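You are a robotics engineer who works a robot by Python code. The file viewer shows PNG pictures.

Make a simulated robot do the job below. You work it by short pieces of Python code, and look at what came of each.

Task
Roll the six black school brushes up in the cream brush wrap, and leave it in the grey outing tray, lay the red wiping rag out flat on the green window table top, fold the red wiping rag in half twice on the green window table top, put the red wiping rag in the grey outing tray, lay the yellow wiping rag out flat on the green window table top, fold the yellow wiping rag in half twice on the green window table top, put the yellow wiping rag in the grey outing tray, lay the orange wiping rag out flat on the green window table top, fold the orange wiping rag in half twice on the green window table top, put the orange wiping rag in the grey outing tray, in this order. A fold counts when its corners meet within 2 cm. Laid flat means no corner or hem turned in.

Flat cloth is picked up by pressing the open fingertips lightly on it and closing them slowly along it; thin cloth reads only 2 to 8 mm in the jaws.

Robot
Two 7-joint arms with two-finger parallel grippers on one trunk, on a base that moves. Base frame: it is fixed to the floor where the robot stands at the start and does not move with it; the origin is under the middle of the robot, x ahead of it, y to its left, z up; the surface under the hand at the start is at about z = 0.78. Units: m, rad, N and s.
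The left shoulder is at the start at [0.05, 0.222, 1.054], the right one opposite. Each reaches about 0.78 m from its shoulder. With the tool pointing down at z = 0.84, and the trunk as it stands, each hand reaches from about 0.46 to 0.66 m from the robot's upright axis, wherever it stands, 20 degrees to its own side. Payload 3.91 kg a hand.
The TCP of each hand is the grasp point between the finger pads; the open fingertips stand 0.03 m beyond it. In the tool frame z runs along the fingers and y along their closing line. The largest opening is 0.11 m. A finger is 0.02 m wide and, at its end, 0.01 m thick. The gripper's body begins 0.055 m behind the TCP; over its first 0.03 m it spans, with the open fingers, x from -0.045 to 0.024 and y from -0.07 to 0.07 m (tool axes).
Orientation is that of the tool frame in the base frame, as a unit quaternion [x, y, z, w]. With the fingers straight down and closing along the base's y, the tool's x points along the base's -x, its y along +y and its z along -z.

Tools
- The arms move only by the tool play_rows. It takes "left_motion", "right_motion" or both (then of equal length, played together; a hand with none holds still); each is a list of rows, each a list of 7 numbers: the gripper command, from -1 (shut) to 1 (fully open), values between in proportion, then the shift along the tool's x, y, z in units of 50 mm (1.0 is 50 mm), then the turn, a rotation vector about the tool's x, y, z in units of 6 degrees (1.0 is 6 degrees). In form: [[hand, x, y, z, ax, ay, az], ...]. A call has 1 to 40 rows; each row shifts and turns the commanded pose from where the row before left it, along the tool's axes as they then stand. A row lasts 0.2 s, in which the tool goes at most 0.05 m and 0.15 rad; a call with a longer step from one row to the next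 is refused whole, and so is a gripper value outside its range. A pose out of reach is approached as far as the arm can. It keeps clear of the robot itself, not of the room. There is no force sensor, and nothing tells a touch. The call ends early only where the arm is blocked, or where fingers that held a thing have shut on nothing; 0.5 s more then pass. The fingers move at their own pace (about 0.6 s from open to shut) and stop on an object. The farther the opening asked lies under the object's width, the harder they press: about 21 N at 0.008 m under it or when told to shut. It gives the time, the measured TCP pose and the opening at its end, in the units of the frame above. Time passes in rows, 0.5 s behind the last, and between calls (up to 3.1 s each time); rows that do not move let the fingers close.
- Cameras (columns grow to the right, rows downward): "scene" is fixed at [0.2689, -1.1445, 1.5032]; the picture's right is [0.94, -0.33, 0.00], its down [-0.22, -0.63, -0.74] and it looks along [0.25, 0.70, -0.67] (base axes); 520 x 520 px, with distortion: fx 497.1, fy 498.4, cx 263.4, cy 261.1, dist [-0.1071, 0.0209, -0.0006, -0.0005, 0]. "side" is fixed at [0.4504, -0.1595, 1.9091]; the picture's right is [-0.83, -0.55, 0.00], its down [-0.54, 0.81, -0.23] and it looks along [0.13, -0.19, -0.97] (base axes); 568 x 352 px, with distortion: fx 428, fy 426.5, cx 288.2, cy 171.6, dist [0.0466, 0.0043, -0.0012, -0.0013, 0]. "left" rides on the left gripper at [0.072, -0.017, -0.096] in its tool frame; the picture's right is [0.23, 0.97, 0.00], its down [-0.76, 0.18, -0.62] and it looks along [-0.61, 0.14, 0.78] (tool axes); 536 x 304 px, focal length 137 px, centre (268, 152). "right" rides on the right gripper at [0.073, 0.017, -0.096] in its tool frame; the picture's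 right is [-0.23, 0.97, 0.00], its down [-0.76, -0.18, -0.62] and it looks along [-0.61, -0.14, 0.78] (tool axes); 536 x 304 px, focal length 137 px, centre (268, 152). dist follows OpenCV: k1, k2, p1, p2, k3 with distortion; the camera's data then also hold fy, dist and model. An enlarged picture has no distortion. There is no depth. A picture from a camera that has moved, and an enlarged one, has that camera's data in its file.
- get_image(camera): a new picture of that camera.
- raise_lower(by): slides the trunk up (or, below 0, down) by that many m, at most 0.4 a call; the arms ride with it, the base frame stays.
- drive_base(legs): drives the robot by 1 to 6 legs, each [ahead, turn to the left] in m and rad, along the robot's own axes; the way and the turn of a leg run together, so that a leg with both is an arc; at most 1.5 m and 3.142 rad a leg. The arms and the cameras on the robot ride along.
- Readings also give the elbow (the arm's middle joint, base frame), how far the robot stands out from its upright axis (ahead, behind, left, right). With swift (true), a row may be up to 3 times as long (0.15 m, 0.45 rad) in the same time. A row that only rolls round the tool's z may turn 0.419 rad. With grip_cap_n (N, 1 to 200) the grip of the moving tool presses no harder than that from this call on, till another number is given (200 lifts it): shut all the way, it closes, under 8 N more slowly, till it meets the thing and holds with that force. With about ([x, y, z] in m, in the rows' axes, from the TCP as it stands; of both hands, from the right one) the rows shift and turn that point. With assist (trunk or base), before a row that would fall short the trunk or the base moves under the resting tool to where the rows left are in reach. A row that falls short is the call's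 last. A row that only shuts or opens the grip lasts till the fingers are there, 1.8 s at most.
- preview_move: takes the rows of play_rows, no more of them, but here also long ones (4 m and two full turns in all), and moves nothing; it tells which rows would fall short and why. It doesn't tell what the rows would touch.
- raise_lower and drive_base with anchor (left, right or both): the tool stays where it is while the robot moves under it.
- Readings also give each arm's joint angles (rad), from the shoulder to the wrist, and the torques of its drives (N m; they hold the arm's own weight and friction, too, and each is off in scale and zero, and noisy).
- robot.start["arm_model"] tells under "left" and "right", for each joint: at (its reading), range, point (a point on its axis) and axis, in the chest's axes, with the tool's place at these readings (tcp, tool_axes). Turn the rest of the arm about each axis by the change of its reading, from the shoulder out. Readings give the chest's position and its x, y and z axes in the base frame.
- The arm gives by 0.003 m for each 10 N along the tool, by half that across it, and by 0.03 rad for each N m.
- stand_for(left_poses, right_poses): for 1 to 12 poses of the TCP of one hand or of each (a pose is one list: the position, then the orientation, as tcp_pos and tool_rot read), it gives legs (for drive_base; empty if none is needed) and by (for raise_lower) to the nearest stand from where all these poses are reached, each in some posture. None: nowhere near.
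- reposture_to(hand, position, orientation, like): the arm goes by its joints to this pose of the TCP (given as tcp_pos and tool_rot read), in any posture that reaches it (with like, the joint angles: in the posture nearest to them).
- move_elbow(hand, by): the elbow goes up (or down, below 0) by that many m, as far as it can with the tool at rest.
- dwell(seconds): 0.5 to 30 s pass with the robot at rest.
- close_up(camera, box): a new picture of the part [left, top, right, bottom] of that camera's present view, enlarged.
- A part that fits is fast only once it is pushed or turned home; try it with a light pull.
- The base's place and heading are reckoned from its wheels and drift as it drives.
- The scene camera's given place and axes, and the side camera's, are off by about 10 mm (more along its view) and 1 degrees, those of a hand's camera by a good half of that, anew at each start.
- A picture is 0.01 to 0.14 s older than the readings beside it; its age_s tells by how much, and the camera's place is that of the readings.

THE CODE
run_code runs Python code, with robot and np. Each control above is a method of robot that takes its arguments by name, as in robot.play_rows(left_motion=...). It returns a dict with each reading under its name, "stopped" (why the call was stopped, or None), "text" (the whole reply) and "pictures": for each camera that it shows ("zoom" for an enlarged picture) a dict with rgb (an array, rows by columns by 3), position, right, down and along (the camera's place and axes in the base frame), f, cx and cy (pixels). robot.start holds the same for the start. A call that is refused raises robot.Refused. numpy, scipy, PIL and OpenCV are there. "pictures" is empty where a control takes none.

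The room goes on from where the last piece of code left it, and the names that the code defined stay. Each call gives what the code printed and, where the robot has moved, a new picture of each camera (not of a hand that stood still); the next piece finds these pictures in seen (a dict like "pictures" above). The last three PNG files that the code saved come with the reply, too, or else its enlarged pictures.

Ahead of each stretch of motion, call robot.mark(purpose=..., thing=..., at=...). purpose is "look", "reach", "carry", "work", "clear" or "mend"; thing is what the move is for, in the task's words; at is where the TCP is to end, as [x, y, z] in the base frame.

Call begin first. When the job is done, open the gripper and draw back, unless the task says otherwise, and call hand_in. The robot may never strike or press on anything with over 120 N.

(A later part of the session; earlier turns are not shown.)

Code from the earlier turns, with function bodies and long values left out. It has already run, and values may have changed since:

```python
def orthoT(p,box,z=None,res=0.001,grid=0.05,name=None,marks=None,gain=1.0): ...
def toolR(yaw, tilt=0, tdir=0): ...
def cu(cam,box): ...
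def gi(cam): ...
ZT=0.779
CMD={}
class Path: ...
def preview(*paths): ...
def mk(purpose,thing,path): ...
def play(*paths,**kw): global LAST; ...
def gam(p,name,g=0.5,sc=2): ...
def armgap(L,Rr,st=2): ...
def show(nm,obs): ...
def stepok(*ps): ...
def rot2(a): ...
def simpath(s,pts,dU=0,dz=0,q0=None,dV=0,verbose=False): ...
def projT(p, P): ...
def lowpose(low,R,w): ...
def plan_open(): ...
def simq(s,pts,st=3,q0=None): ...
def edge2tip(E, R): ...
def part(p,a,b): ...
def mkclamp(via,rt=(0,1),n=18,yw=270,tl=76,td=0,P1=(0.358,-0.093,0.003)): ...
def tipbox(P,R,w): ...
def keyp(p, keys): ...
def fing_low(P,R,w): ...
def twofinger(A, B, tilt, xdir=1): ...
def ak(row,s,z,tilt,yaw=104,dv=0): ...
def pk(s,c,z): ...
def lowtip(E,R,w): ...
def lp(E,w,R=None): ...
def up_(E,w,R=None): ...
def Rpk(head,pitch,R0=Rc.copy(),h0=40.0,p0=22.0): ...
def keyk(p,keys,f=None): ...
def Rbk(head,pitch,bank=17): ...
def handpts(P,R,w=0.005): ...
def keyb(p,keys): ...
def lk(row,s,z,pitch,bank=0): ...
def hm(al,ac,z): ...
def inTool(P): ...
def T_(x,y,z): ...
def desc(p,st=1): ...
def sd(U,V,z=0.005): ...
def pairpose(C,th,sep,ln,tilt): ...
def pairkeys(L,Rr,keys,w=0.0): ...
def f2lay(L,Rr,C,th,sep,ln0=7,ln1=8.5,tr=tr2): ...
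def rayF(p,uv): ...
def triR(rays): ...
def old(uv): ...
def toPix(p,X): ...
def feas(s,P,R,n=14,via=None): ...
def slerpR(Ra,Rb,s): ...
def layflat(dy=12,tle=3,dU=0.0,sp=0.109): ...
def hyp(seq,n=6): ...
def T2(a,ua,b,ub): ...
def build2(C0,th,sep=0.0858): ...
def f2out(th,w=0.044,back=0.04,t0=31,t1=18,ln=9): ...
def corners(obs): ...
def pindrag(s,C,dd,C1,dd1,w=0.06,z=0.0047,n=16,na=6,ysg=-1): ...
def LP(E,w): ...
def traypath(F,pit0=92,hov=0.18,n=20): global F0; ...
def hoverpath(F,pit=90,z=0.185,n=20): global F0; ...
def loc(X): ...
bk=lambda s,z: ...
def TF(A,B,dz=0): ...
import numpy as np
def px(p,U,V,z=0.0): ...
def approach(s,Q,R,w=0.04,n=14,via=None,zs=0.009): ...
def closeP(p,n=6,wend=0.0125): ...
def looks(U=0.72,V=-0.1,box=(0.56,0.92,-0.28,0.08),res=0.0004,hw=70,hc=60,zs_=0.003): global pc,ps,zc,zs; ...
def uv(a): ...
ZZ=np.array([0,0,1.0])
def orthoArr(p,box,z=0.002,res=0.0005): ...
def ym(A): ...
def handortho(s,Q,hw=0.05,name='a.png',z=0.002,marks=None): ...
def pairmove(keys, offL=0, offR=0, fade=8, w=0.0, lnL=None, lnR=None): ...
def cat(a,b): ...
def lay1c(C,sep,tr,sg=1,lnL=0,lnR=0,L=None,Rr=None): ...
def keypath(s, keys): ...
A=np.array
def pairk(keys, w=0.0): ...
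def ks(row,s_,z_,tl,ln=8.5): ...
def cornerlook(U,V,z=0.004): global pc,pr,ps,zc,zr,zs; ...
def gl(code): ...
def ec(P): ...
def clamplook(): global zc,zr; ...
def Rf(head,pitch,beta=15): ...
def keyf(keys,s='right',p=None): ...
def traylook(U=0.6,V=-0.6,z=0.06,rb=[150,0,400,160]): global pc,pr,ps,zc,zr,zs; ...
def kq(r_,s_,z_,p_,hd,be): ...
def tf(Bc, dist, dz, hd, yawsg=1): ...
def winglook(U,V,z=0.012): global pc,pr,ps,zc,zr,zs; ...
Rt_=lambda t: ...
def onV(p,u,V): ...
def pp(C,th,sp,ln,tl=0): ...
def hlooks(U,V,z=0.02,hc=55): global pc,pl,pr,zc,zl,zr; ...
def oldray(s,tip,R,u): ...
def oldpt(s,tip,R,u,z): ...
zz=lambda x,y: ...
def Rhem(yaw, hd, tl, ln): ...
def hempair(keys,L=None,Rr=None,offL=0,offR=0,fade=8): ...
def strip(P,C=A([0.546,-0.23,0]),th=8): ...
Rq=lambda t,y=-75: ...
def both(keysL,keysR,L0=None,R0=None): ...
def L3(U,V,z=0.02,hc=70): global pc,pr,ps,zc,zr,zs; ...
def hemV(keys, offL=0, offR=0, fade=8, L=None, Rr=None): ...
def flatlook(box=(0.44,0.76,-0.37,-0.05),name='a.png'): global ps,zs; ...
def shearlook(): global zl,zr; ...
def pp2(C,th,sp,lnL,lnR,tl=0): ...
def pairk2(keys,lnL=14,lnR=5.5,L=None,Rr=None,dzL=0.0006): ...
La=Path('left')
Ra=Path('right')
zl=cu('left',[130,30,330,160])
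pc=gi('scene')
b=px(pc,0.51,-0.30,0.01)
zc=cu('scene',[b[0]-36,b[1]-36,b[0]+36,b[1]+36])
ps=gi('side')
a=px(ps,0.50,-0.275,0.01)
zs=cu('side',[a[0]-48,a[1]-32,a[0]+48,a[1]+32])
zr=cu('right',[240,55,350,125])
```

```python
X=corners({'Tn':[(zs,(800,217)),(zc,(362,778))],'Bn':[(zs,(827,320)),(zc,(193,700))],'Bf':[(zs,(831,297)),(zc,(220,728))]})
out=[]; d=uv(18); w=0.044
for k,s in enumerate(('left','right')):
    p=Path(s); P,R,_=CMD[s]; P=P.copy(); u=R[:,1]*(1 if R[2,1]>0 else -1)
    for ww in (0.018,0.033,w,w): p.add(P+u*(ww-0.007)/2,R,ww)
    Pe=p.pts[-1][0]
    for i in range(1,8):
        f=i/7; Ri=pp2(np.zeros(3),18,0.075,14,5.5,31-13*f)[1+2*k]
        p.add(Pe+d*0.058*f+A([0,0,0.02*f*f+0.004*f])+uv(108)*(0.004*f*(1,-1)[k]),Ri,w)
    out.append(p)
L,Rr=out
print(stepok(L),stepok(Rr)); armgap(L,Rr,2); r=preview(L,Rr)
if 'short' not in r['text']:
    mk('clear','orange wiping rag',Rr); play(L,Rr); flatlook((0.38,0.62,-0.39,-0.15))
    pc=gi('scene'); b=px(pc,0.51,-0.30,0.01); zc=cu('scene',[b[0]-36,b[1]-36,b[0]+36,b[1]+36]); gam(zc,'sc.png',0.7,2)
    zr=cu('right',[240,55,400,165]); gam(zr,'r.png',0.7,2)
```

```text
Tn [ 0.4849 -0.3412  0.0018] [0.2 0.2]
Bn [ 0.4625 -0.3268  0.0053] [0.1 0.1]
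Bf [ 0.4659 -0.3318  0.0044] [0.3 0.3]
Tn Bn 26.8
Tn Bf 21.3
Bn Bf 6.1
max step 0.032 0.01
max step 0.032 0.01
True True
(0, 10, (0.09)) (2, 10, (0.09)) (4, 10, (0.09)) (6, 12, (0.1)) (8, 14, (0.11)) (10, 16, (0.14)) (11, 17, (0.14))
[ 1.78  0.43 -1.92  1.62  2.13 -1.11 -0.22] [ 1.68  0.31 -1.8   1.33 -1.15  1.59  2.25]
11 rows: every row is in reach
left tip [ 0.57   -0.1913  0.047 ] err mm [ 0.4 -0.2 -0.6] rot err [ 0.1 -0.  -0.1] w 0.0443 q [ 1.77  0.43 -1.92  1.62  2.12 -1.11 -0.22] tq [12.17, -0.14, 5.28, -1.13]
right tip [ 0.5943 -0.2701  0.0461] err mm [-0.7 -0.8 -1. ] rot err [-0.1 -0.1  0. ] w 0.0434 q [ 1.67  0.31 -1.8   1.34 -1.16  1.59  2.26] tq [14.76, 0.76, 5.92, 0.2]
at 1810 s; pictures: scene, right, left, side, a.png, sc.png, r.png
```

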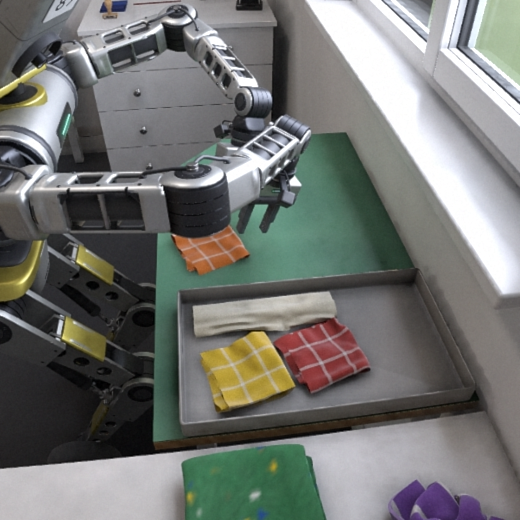

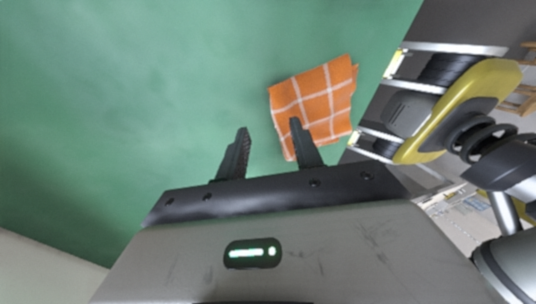

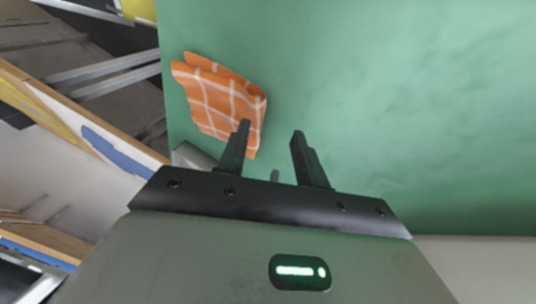

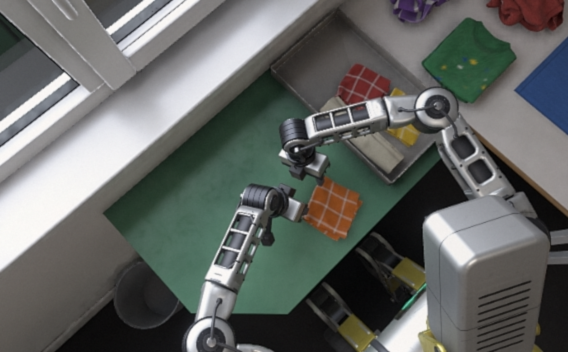

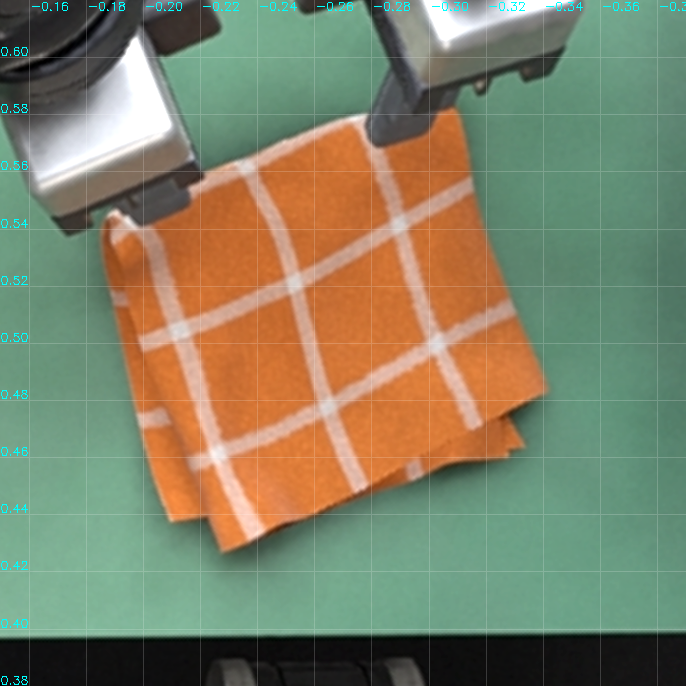

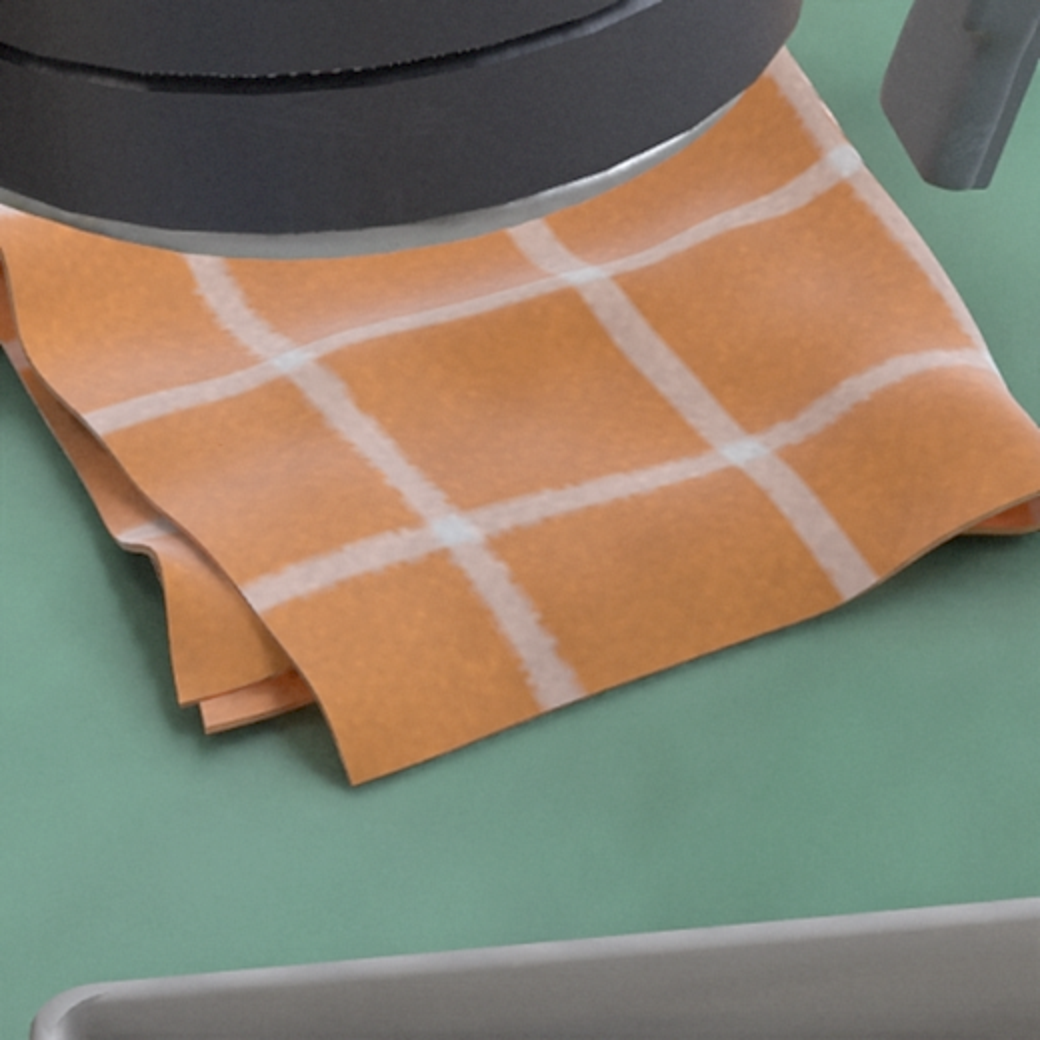

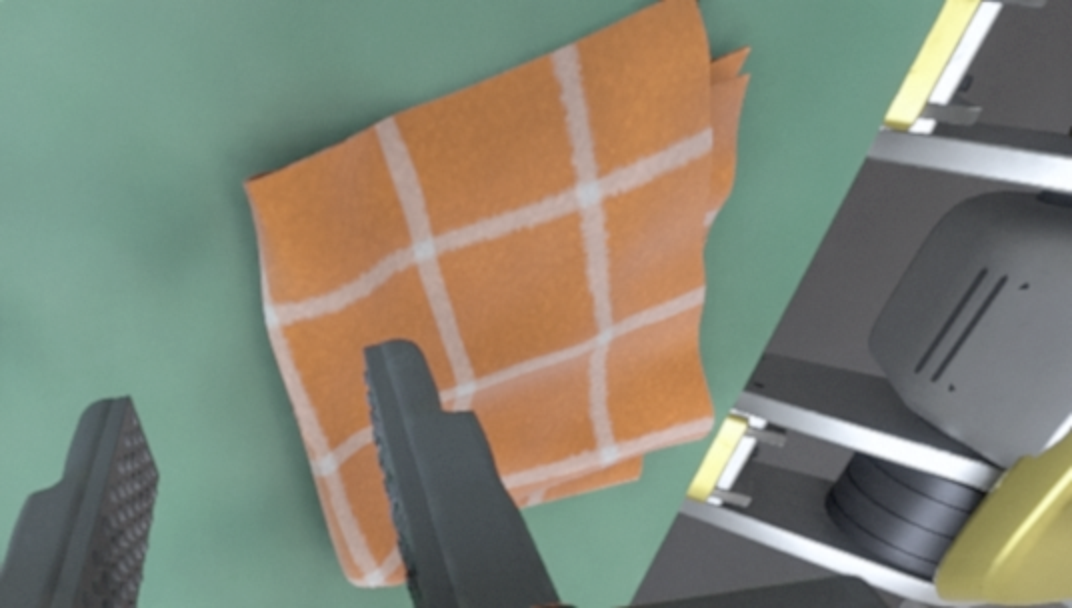

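```python
e1,e2=uv(18),uv(108)
FR=A([0.4567,-0.326,0]); FL=A([0.452,-0.258,0]); wR,wL=0.052,0.10
HR=FR-e2*(wR/2+0.005); HL=FL+e2*(wL/2+0.005)
L=keypath('left',[(5,A([0.545,-0.155,0.065]),toolR(128,10,-110),0.06),(11,A([0.475,-0.165,0.055]),toolR(172,3,-110),0.09),(16,HL+ZZ*0.028,toolR(198),wL)])
Rr=keypath('right',[(5,A([0.575,-0.31,0.068]),toolR(-50,10,160),0.048),(11,A([0.505,-0.352,0.055]),toolR(-8,3,160),wR),(16,HR+ZZ*0.028,toolR(18),wR)])
print(stepok(L),stepok(Rr)); armgap(L,Rr,1); r=preview(L,Rr)
```

```text
max step 0.13 0.015
max step 0.124 0.016
True True
(0, 17, (0.13)) (1, 33, (0.14)) (2, 47, (0.15)) (3, 58, (0.15)) (4, 68, (0.16)) (5, 77, (0.16)) (6, 80, (0.15)) (7, 79, (0.15)) (8, 76, (0.15)) (9, 66, (0.15)) (10, 60, (0.15)) (11, 58, (0.14)) (12, 59, (0.14)) (13, 59, (0.13)) (14, 47, (0.13)) (15, 36, (0.12)) (16, 29, (0.11))
[ 2.22  0.01 -2.19  2.12  1.97 -0.79  2.05] [ 1.69  0.85 -1.81  2.32 -1.61  1.41  1.16]
16 rows: every row is in reach
at 1810 s; pictures: scene, side
```

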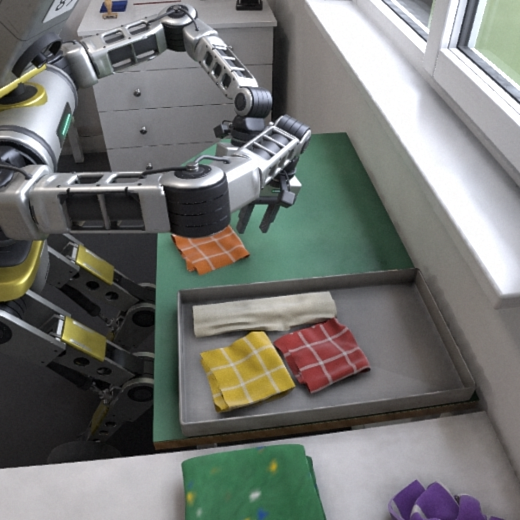

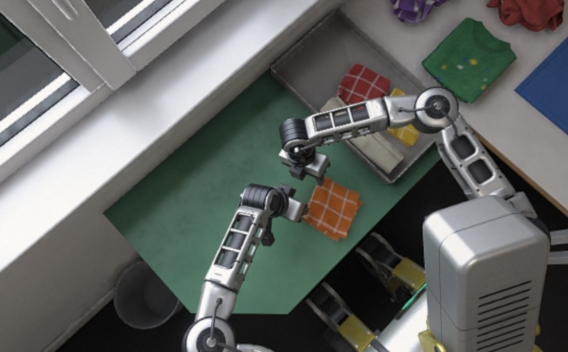

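```python
wR=0.048; HR=FR-e2*(wR/2+0.005)
Rr=keypath('right',[(5,A([0.575,-0.31,0.068]),toolR(-50,10,160),0.048),(11,A([0.505,-0.35,0.058]),toolR(-8,3,160),wR),(16,HR+ZZ*0.028,toolR(18),wR)])
mk('reach','orange wiping rag',Rr); play(L,Rr)
zr=handortho('right',A([0.465,-0.326]),0.03,'b.png',marks=[FR[:2]],z=0.005); zl=handortho('left',A([0.452,-0.25]),0.045,'a.png',marks=[FL[:2]],z=0.008)
pc=gi('scene'); b=px(pc,0.47,-0.30,0.01); zc=cu('scene',[b[0]-36,b[1]-46,b[0]+36,b[1]+26]); gam(zc,'sc.png',0.7,2)
```

```text
left tip [ 0.4349 -0.2059  0.0267] err mm [-0.1 -0.2 -1.3] rot err [-0.1 -0.1  0.1] w 0.0992 q [ 2.22  0.01 -2.18  2.13  1.96 -0.79  2.06] tq [8.99, 3.18, 3.3, -1.4]
right tip [ 0.4652 -0.3542  0.026 ] err mm [-0.5 -0.6 -2. ] rot err [-0.1 -0.  -0. ] w 0.0465 q [ 1.68  0.84 -1.81  2.33 -1.62  1.41  1.17] tq [9.41, 0.24, 5.42, 0.53]
at 1814 s; pictures: scene, right, left, side, b.png, a.png, sc.png
```

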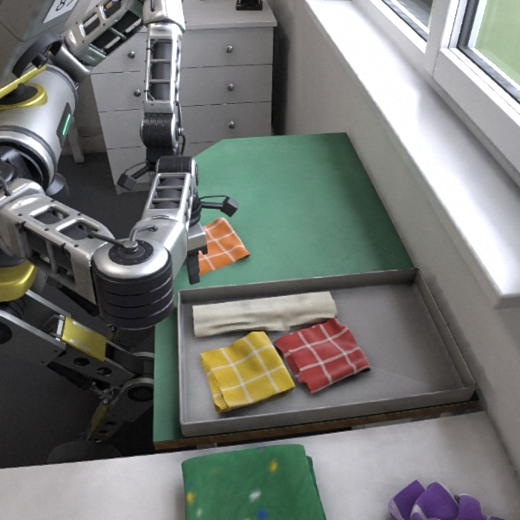

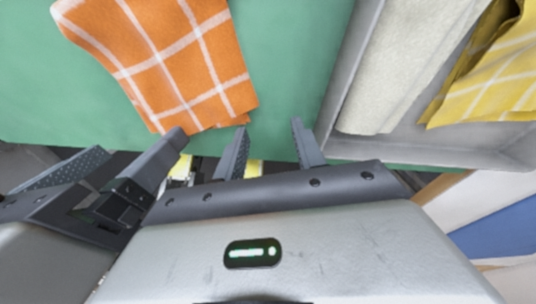

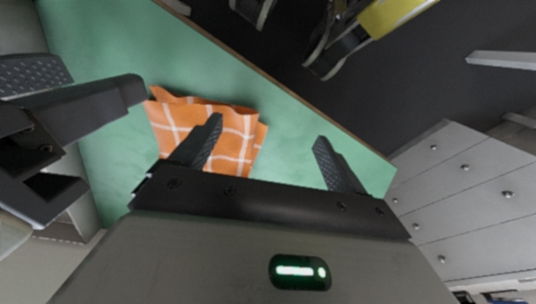

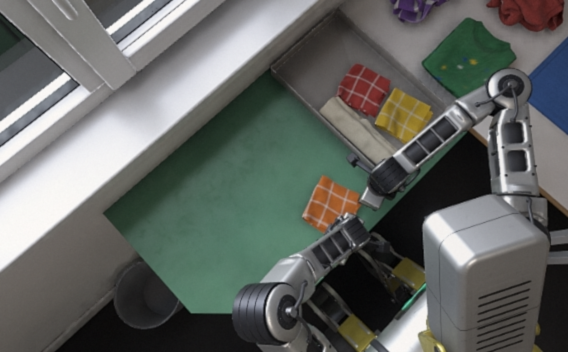

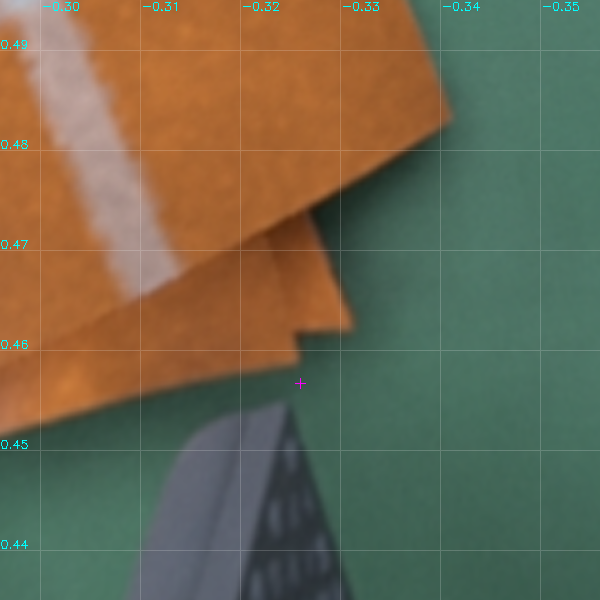

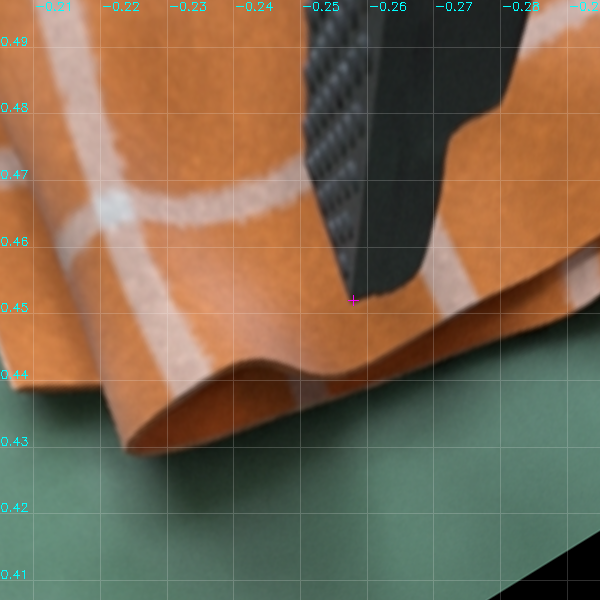

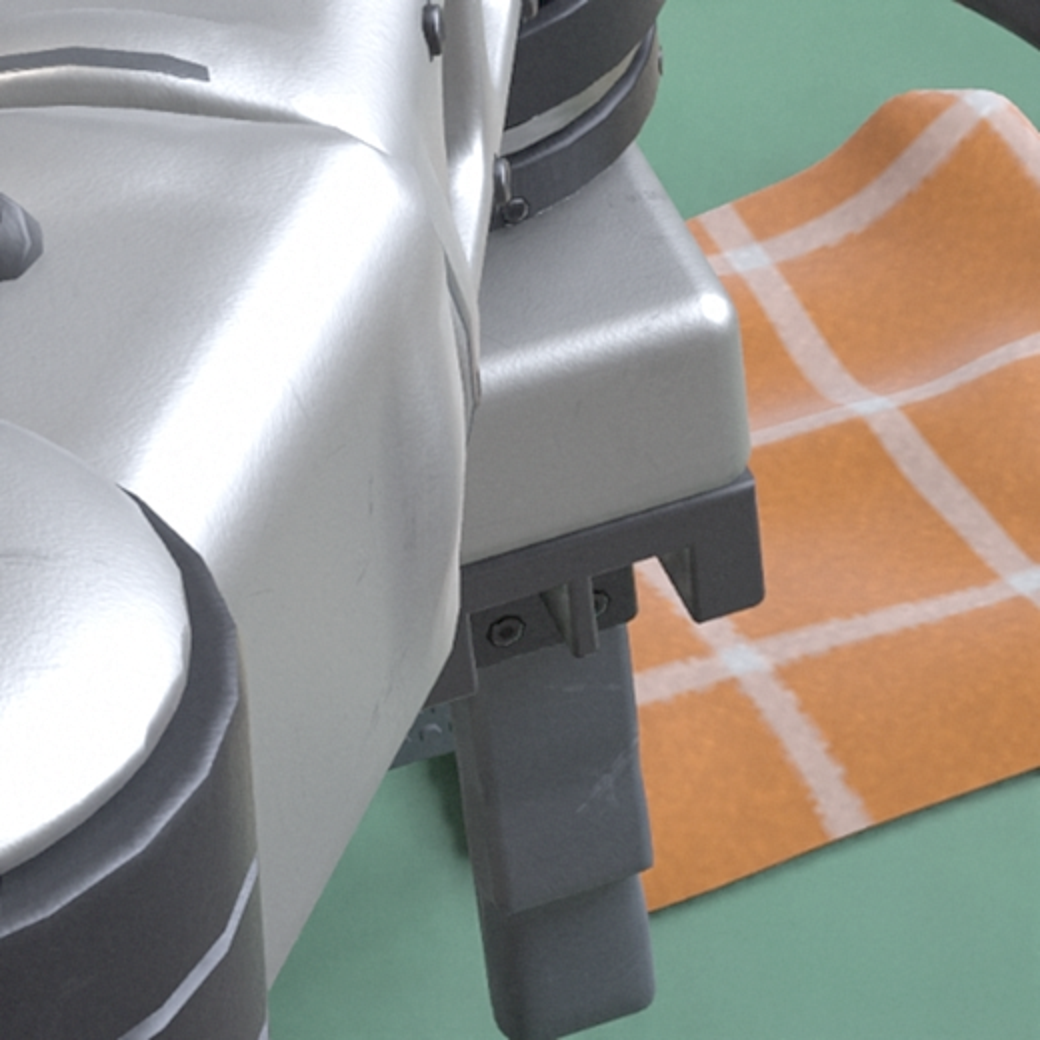

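```python
HR2=HR+A([-0.0012,0.003,0]); RR_=toolR(18); RL_=toolR(198)
Rr=Path('right').add(HR2+ZZ*0.018,RR_,wR).add(HR2+ZZ*0.009,RR_,wR).add(HR2+ZZ*0.0035,RR_,wR).wait(2)
L=Path('left').add(HL+ZZ*0.022,RL_,wL).add(HL+ZZ*0.016,RL_,wL).add(HL+ZZ*0.011,RL_,wL).add(HL+ZZ*0.0068,RL_,wL).wait(1)
mk('work','orange wiping rag',L); play(L,Rr)
def nlook():
    global zl,zr
    zr=cu('right',[120,40,300,160]); gam(zr,'r.png',0.7,2); zl=cu('left',[110,70,290,190]); gam(zl,'l.png',0.7,2)
nlook()
```

```text
left tip [ 0.4348 -0.2064  0.0059] err mm [-0.2 -0.7 -0.9] rot err [-0.2 -0.1 -0.1] w 0.0992 q [ 2.18 -0.03 -2.23  2.12  1.9  -0.74  2.09] tq [9.07, 3.09, 3.05, -1.08]
right tip [ 0.4638 -0.3516  0.0038] err mm [-0.6 -1.   0.3] rot err [ 0.2 -0.2 -0.1] w 0.0465 q [ 1.64  0.82 -1.86  2.32 -1.7   1.36  1.19] tq [8.42, 0.25, 4.08, 1.14]
at 1815 s; pictures: scene, right, left, side, r.png, l.png
```

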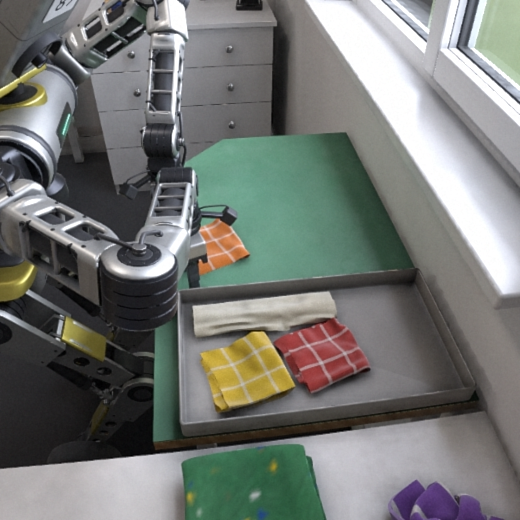

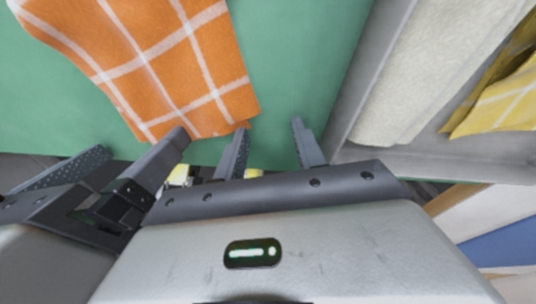

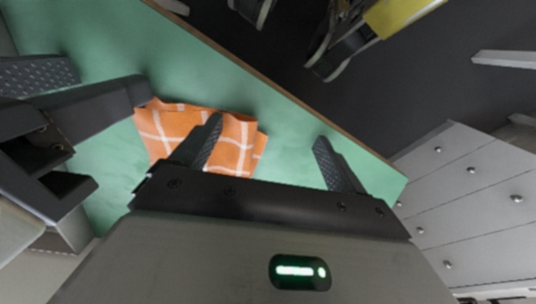

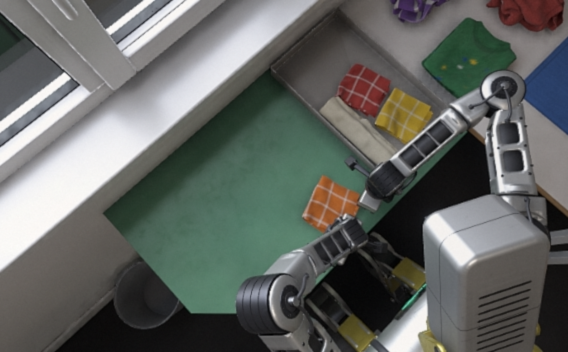

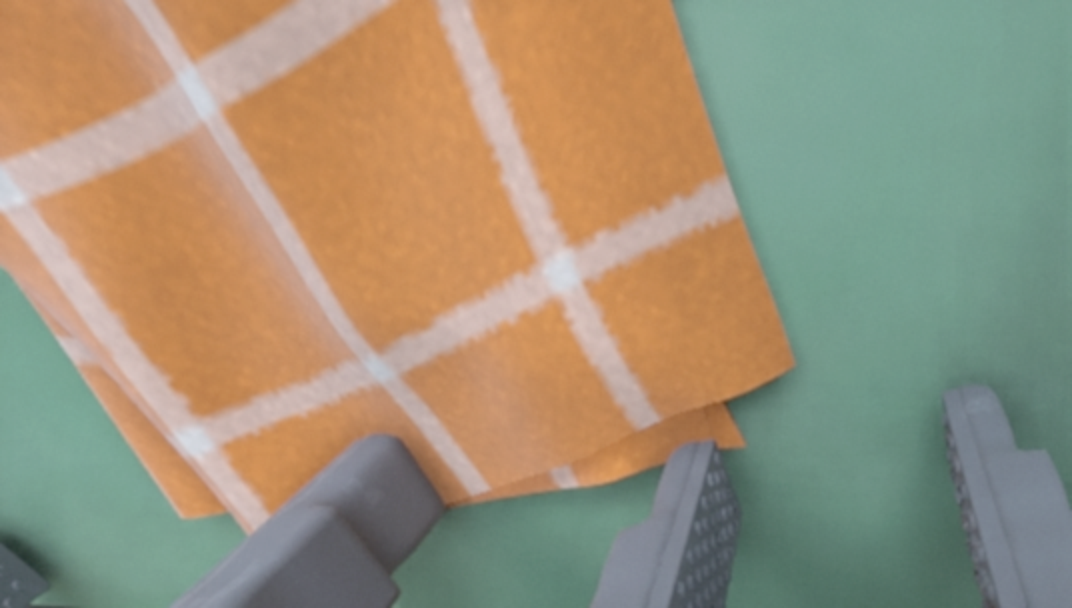

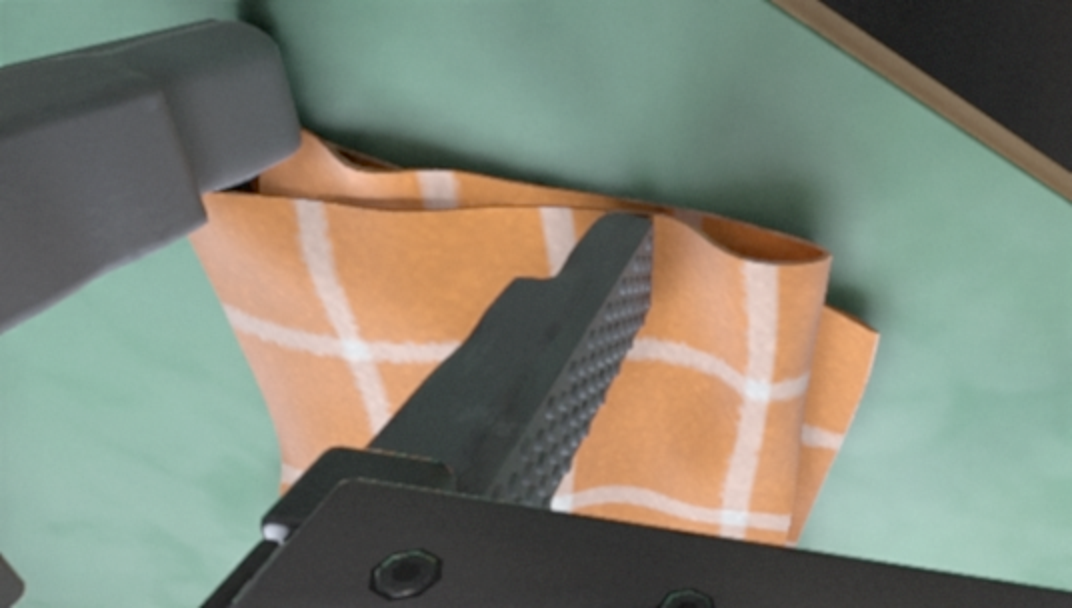

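```python
L=Path('left').add(HL+ZZ*0.006,RL_,wL); L.to(HL+uv(112)*0.015+ZZ*0.006,RL_,wL,n=7)
Rr=Path('right').add(HR2+ZZ*0.003,RR_,wR).wait(7)
mk('work','orange wiping rag',L); play(L,Rr); nlook()
orthoT(zr,(0.41,0.53,-0.36,-0.19),z=ZT+0.005,res=0.00017,grid=0.01,name='a.png',gain=1.1);
```

```text
left tip [ 0.4294 -0.1921  0.0051] err mm [-0.  -0.3 -0.9] rot err [-0.3 -0.2 -0.1] w 0.0995 q [ 2.21 -0.01 -2.26  2.17  1.88 -0.7   2.11] tq [7.81, 2.2, 2.21, -0.99]
right tip [ 0.4639 -0.3513  0.0037] err mm [-0.6 -0.7  0.7] rot err [ 0.3 -0.2 -0.1] w 0.0465 q [ 1.64  0.82 -1.86  2.32 -1.7   1.36  1.19] tq [8.41, -0.25, 4.08, 0.66]
at 1817 s; pictures: scene, left, side, r.png, l.png, a.png
```

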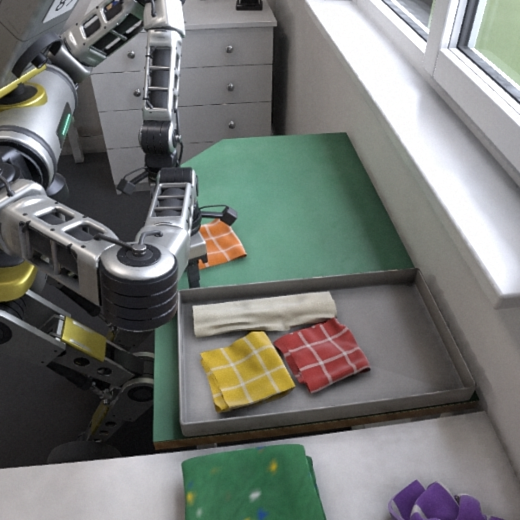

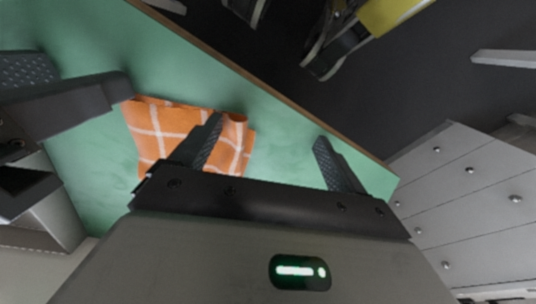

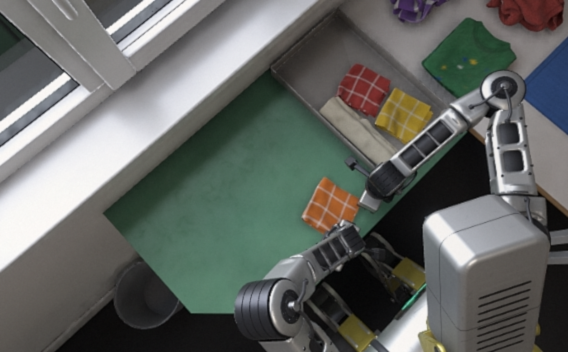

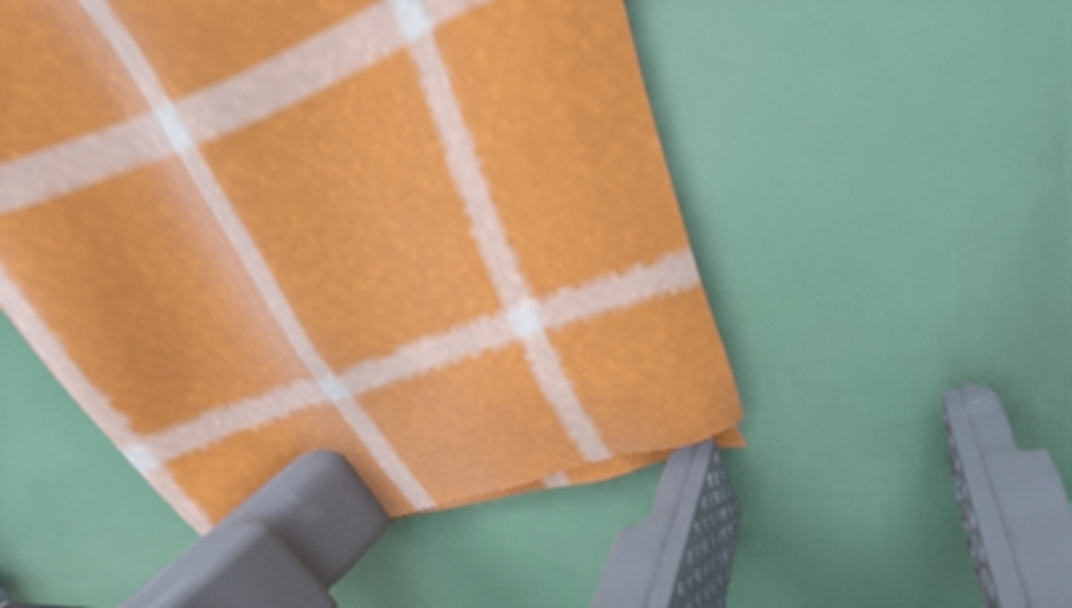

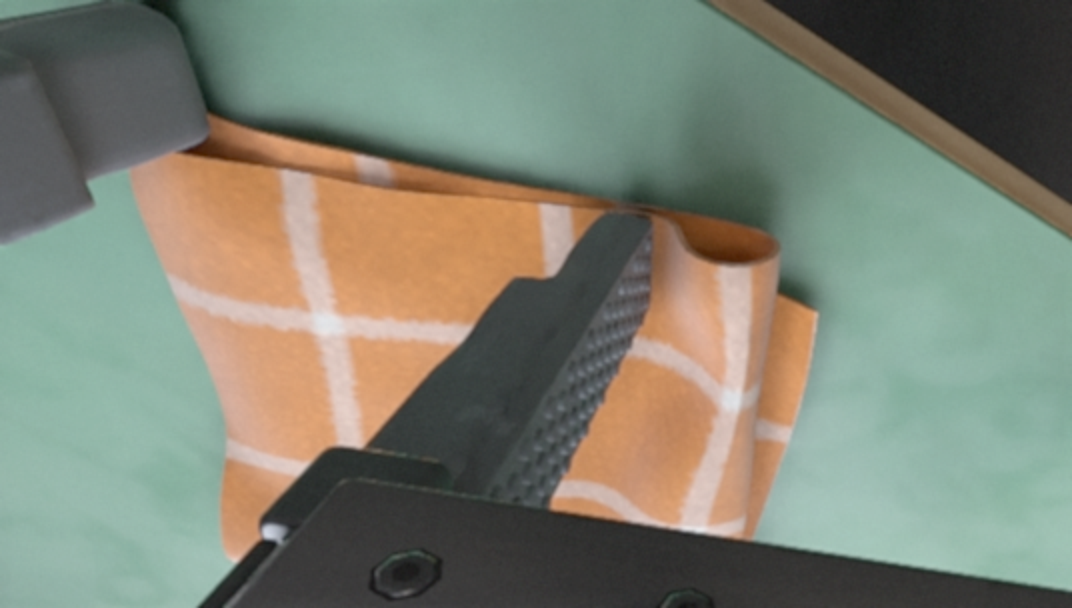

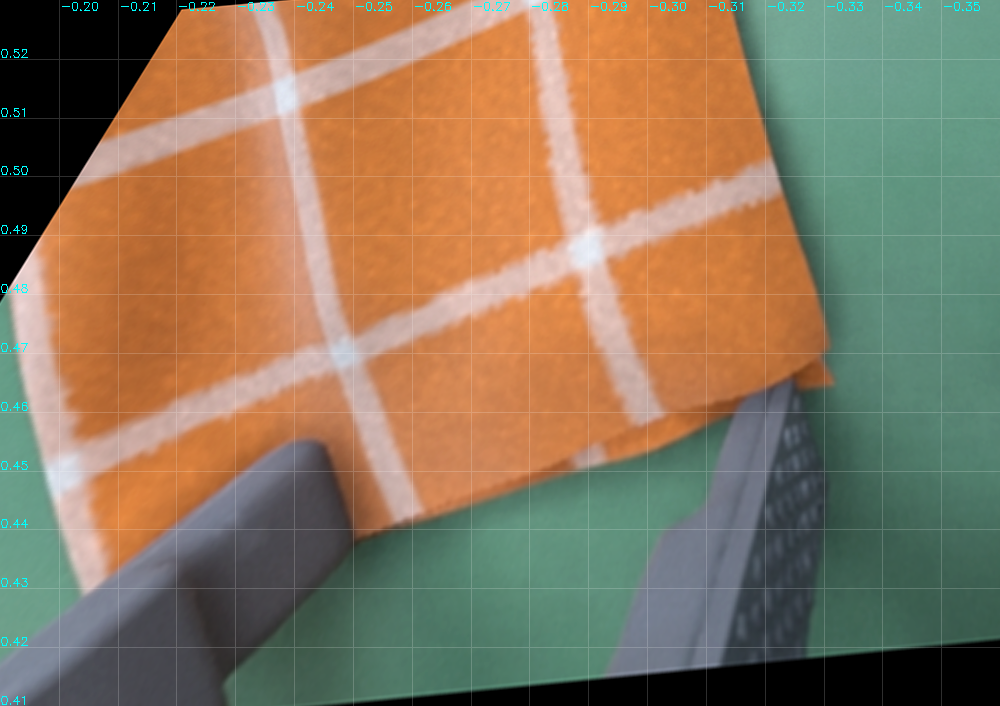

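```python
ps=gi('side'); a=px(ps,0.45,-0.22,0.01); zs=cu('side',[a[0]-30,a[1]-20,a[0]+30,a[1]+20]); gam(zs,'o1.png',0.8,2)
orthoT(zl,(0.41,0.49,-0.27,-0.17),z=ZT+0.005,res=0.0001,grid=0.01,name='a.png',gain=1.2);
```

```text
at 1817 s; pictures: o1.png, a.png
```

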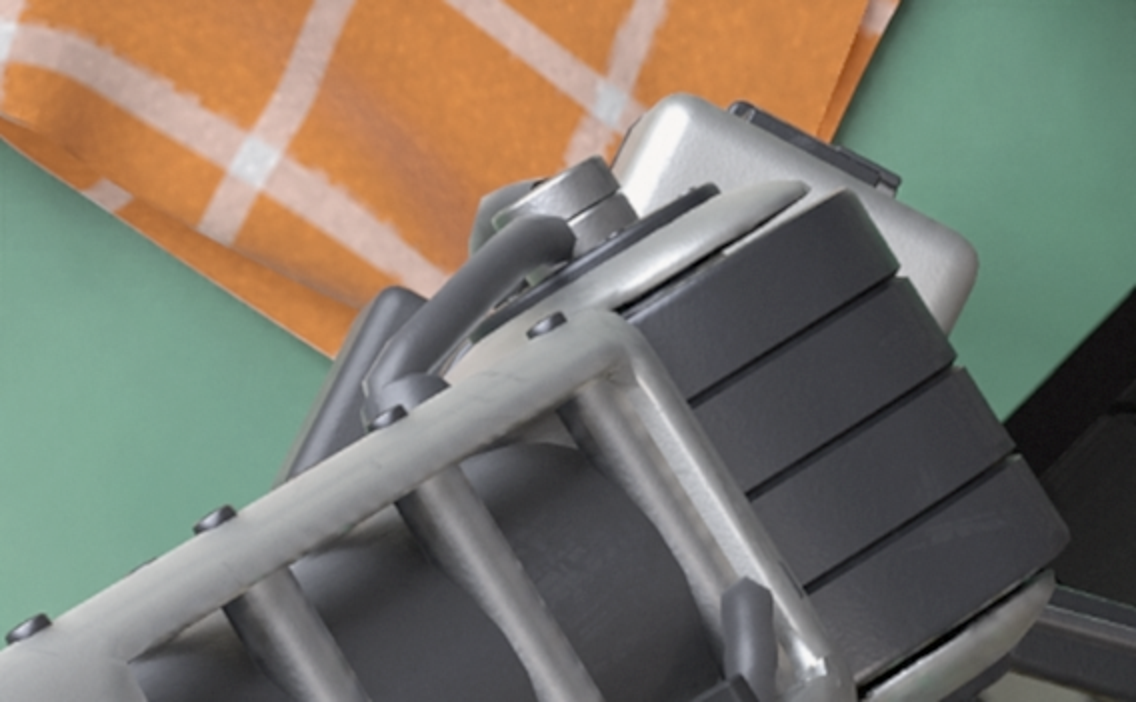

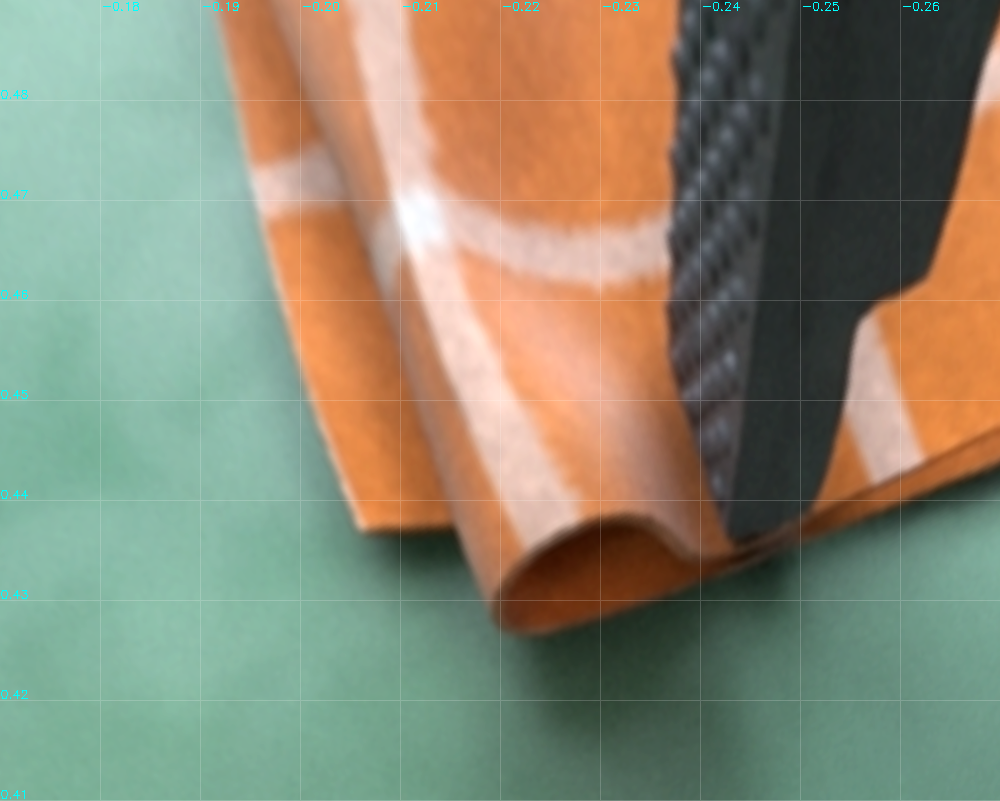

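```python
P,R,_=CMD['left']; L=Path('left').to(P+uv(100)*0.005,R,wL,n=3); P2=L.end[0]
P3=P2+uv(108)*0.015+uv(18)*-0.002; P3[2]=0.003
L.add(P2+ZZ*0.006,R,wL).add(P2+uv(108)*0.002+ZZ*0.016,R,wL).add(A([P3[0],P3[1],0.025])-uv(108)*0.006,R,wL).add(A([P3[0],P3[1],0.019])-uv(108)*0.004,R,wL).add(A([P3[0],P3[1],0.011])-uv(108)*0.001,R,wL).add(A([P3[0],P3[1],0.006]),R,wL).add(P3,R,wL).wait(3)
mk('work','orange wiping rag',L); play(L); nlook()
orthoT(zl,(0.41,0.49,-0.27,-0.17),z=ZT+0.005,res=0.0001,grid=0.01,name='a.png',gain=1.2);
```

```text
left tip [ 0.4223 -0.1742  0.0041] err mm [ 0.3 -1.   1.1] rot err [-0.7 -0.3 -0.1] w 0.0992 q [ 2.23  0.02 -2.3   2.24  1.82 -0.66  2.16] tq [7.51, 2.14, 1.66, -0.63]
at 1820 s; pictures: scene, left, side, r.png, l.png, a.png
```

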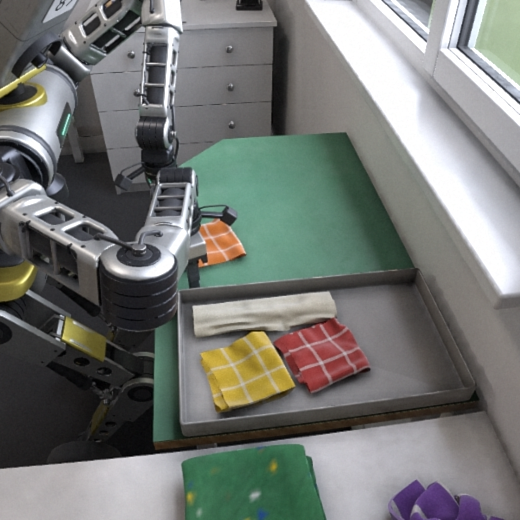

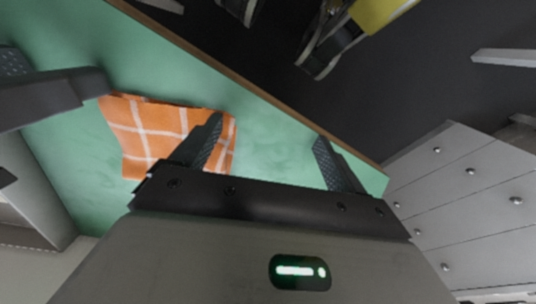

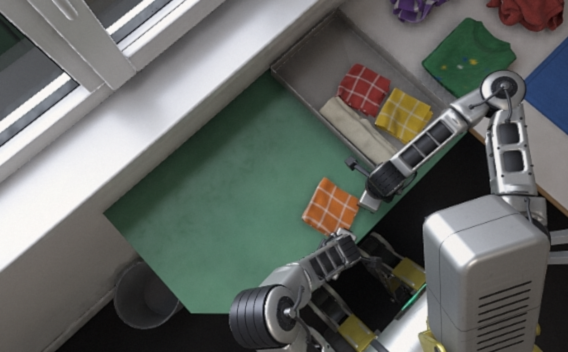

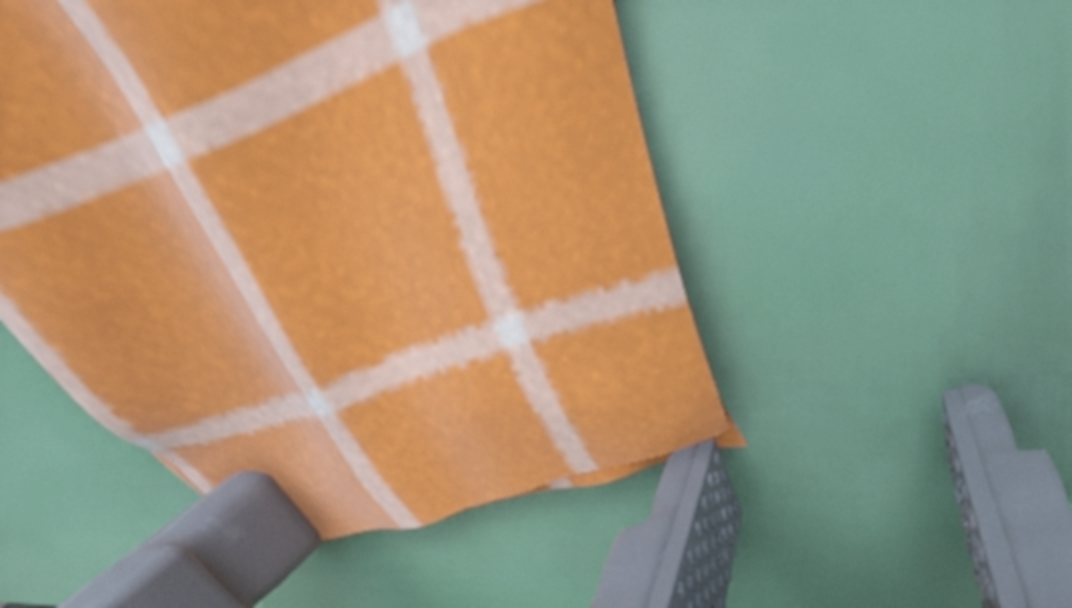

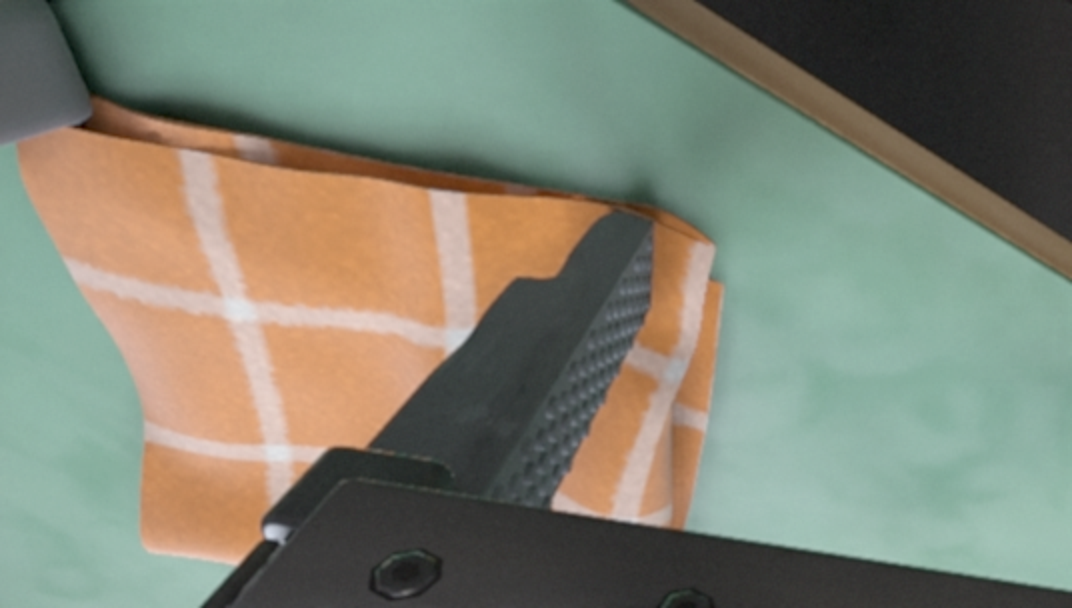

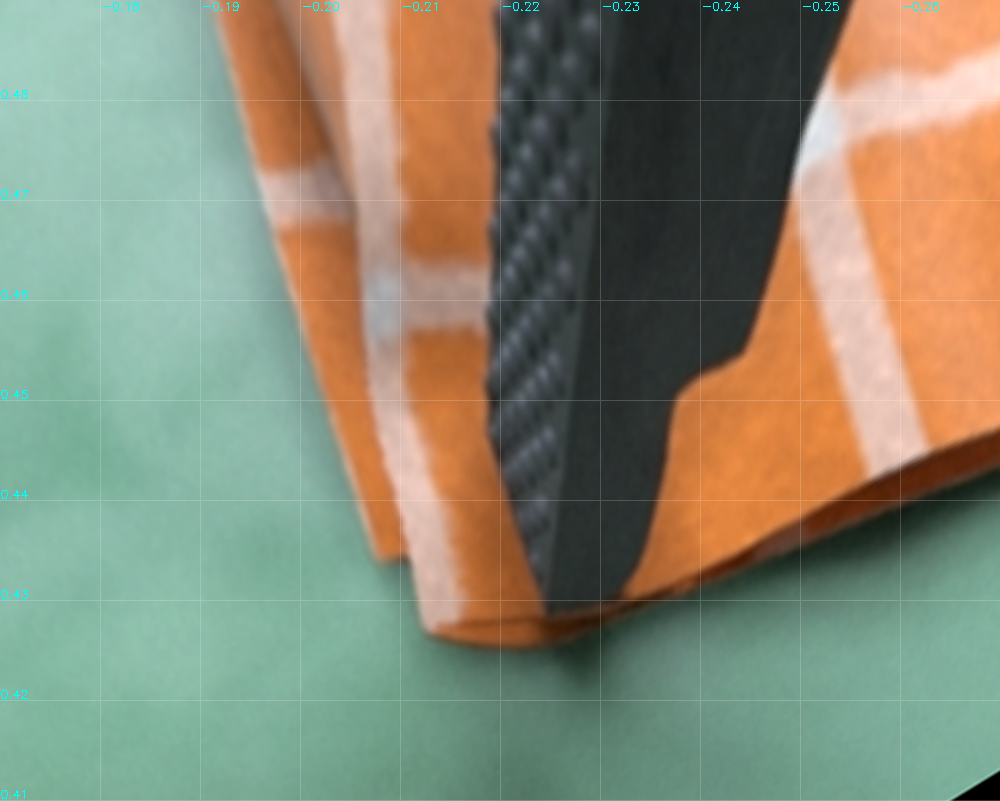

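```python
P,R,_=CMD['left']; L=Path('left').add(P+ZZ*0.006,R,wL).add(P+ZZ*0.02,R,wL).add(P+ZZ*0.04+A([0,0.008,0]),R,wL)
L.to(A([0.50,0.02,0.14]),toolR(150),0.06,n=13)
P,R,_=CMD['right']; Rr=Path('right').wait(1).add(P+ZZ*0.004-e1*0.0005,R,wR).add(P+ZZ*0.008-e1*0.005,R,wR).add(P+ZZ*0.022-e1*0.008,R,wR).add(P+ZZ*0.045-e1*0.006,R,wR)
Rr.to(A([0.515,-0.365,0.085]),toolR(18),0.05,n=7)
print(stepok(L),stepok(Rr)); armgap(L,Rr,3); r=preview(L,Rr)
if 'short' not in r['text']:
    mk('clear','orange wiping rag',Rr); play(L,Rr); robot.dwell(seconds=1.5); flatlook((0.38,0.62,-0.39,-0.15))
    pc=gi('scene'); b=px(pc,0.49,-0.28,0.01); zc=cu('scene',[b[0]-45,b[1]-45,b[0]+45,b[1]+45]); gam(zc,'sc.png',0.7,2)
    pr=gi('right'); b=px(pr,0.465,-0.325,0.005); zr=cu('right',[b[0]-25,b[1]-15,b[0]+25,b[1]+15]); gam(zr,'r.png',0.7,2)
```

```text
max step 0.085 0.023
max step 0 0.023
True True
(0, 55, (0.09)) (3, 65, (0.15)) (6, 93, (0.14)) (9, 144, (0.17)) (12, 202, (0.2)) (15, 241, (0.22)) (16, 249, (0.22))
[ 2.48  0.94 -2.3   2.18  2.01 -1.35  0.48] [ 1.81  0.84 -1.72  2.14 -1.43  1.51  0.97]
16 rows: every row is in reach
left tip [0.4998 0.0203 0.1391] err mm [-0.2  0.3 -0.9] rot err [-0.1 -0.1  0.1] w 0.0605 q [ 2.37  0.99 -2.17  2.19  1.96 -1.42  0.51] tq [7.23, -3.04, 4.39, -2.14]
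right tip [ 0.5145 -0.3658  0.0835] err mm [-0.5 -0.8 -1.5] rot err [ 0.  -0.1 -0.1] w 0.0496 q [ 1.8   0.85 -1.73  2.15 -1.43  1.5   0.98] tq [10.28, -0.63, 5.85, -0.46]
at 1825 s; pictures: scene, right, left, side, a.png, sc.png, r.png
```

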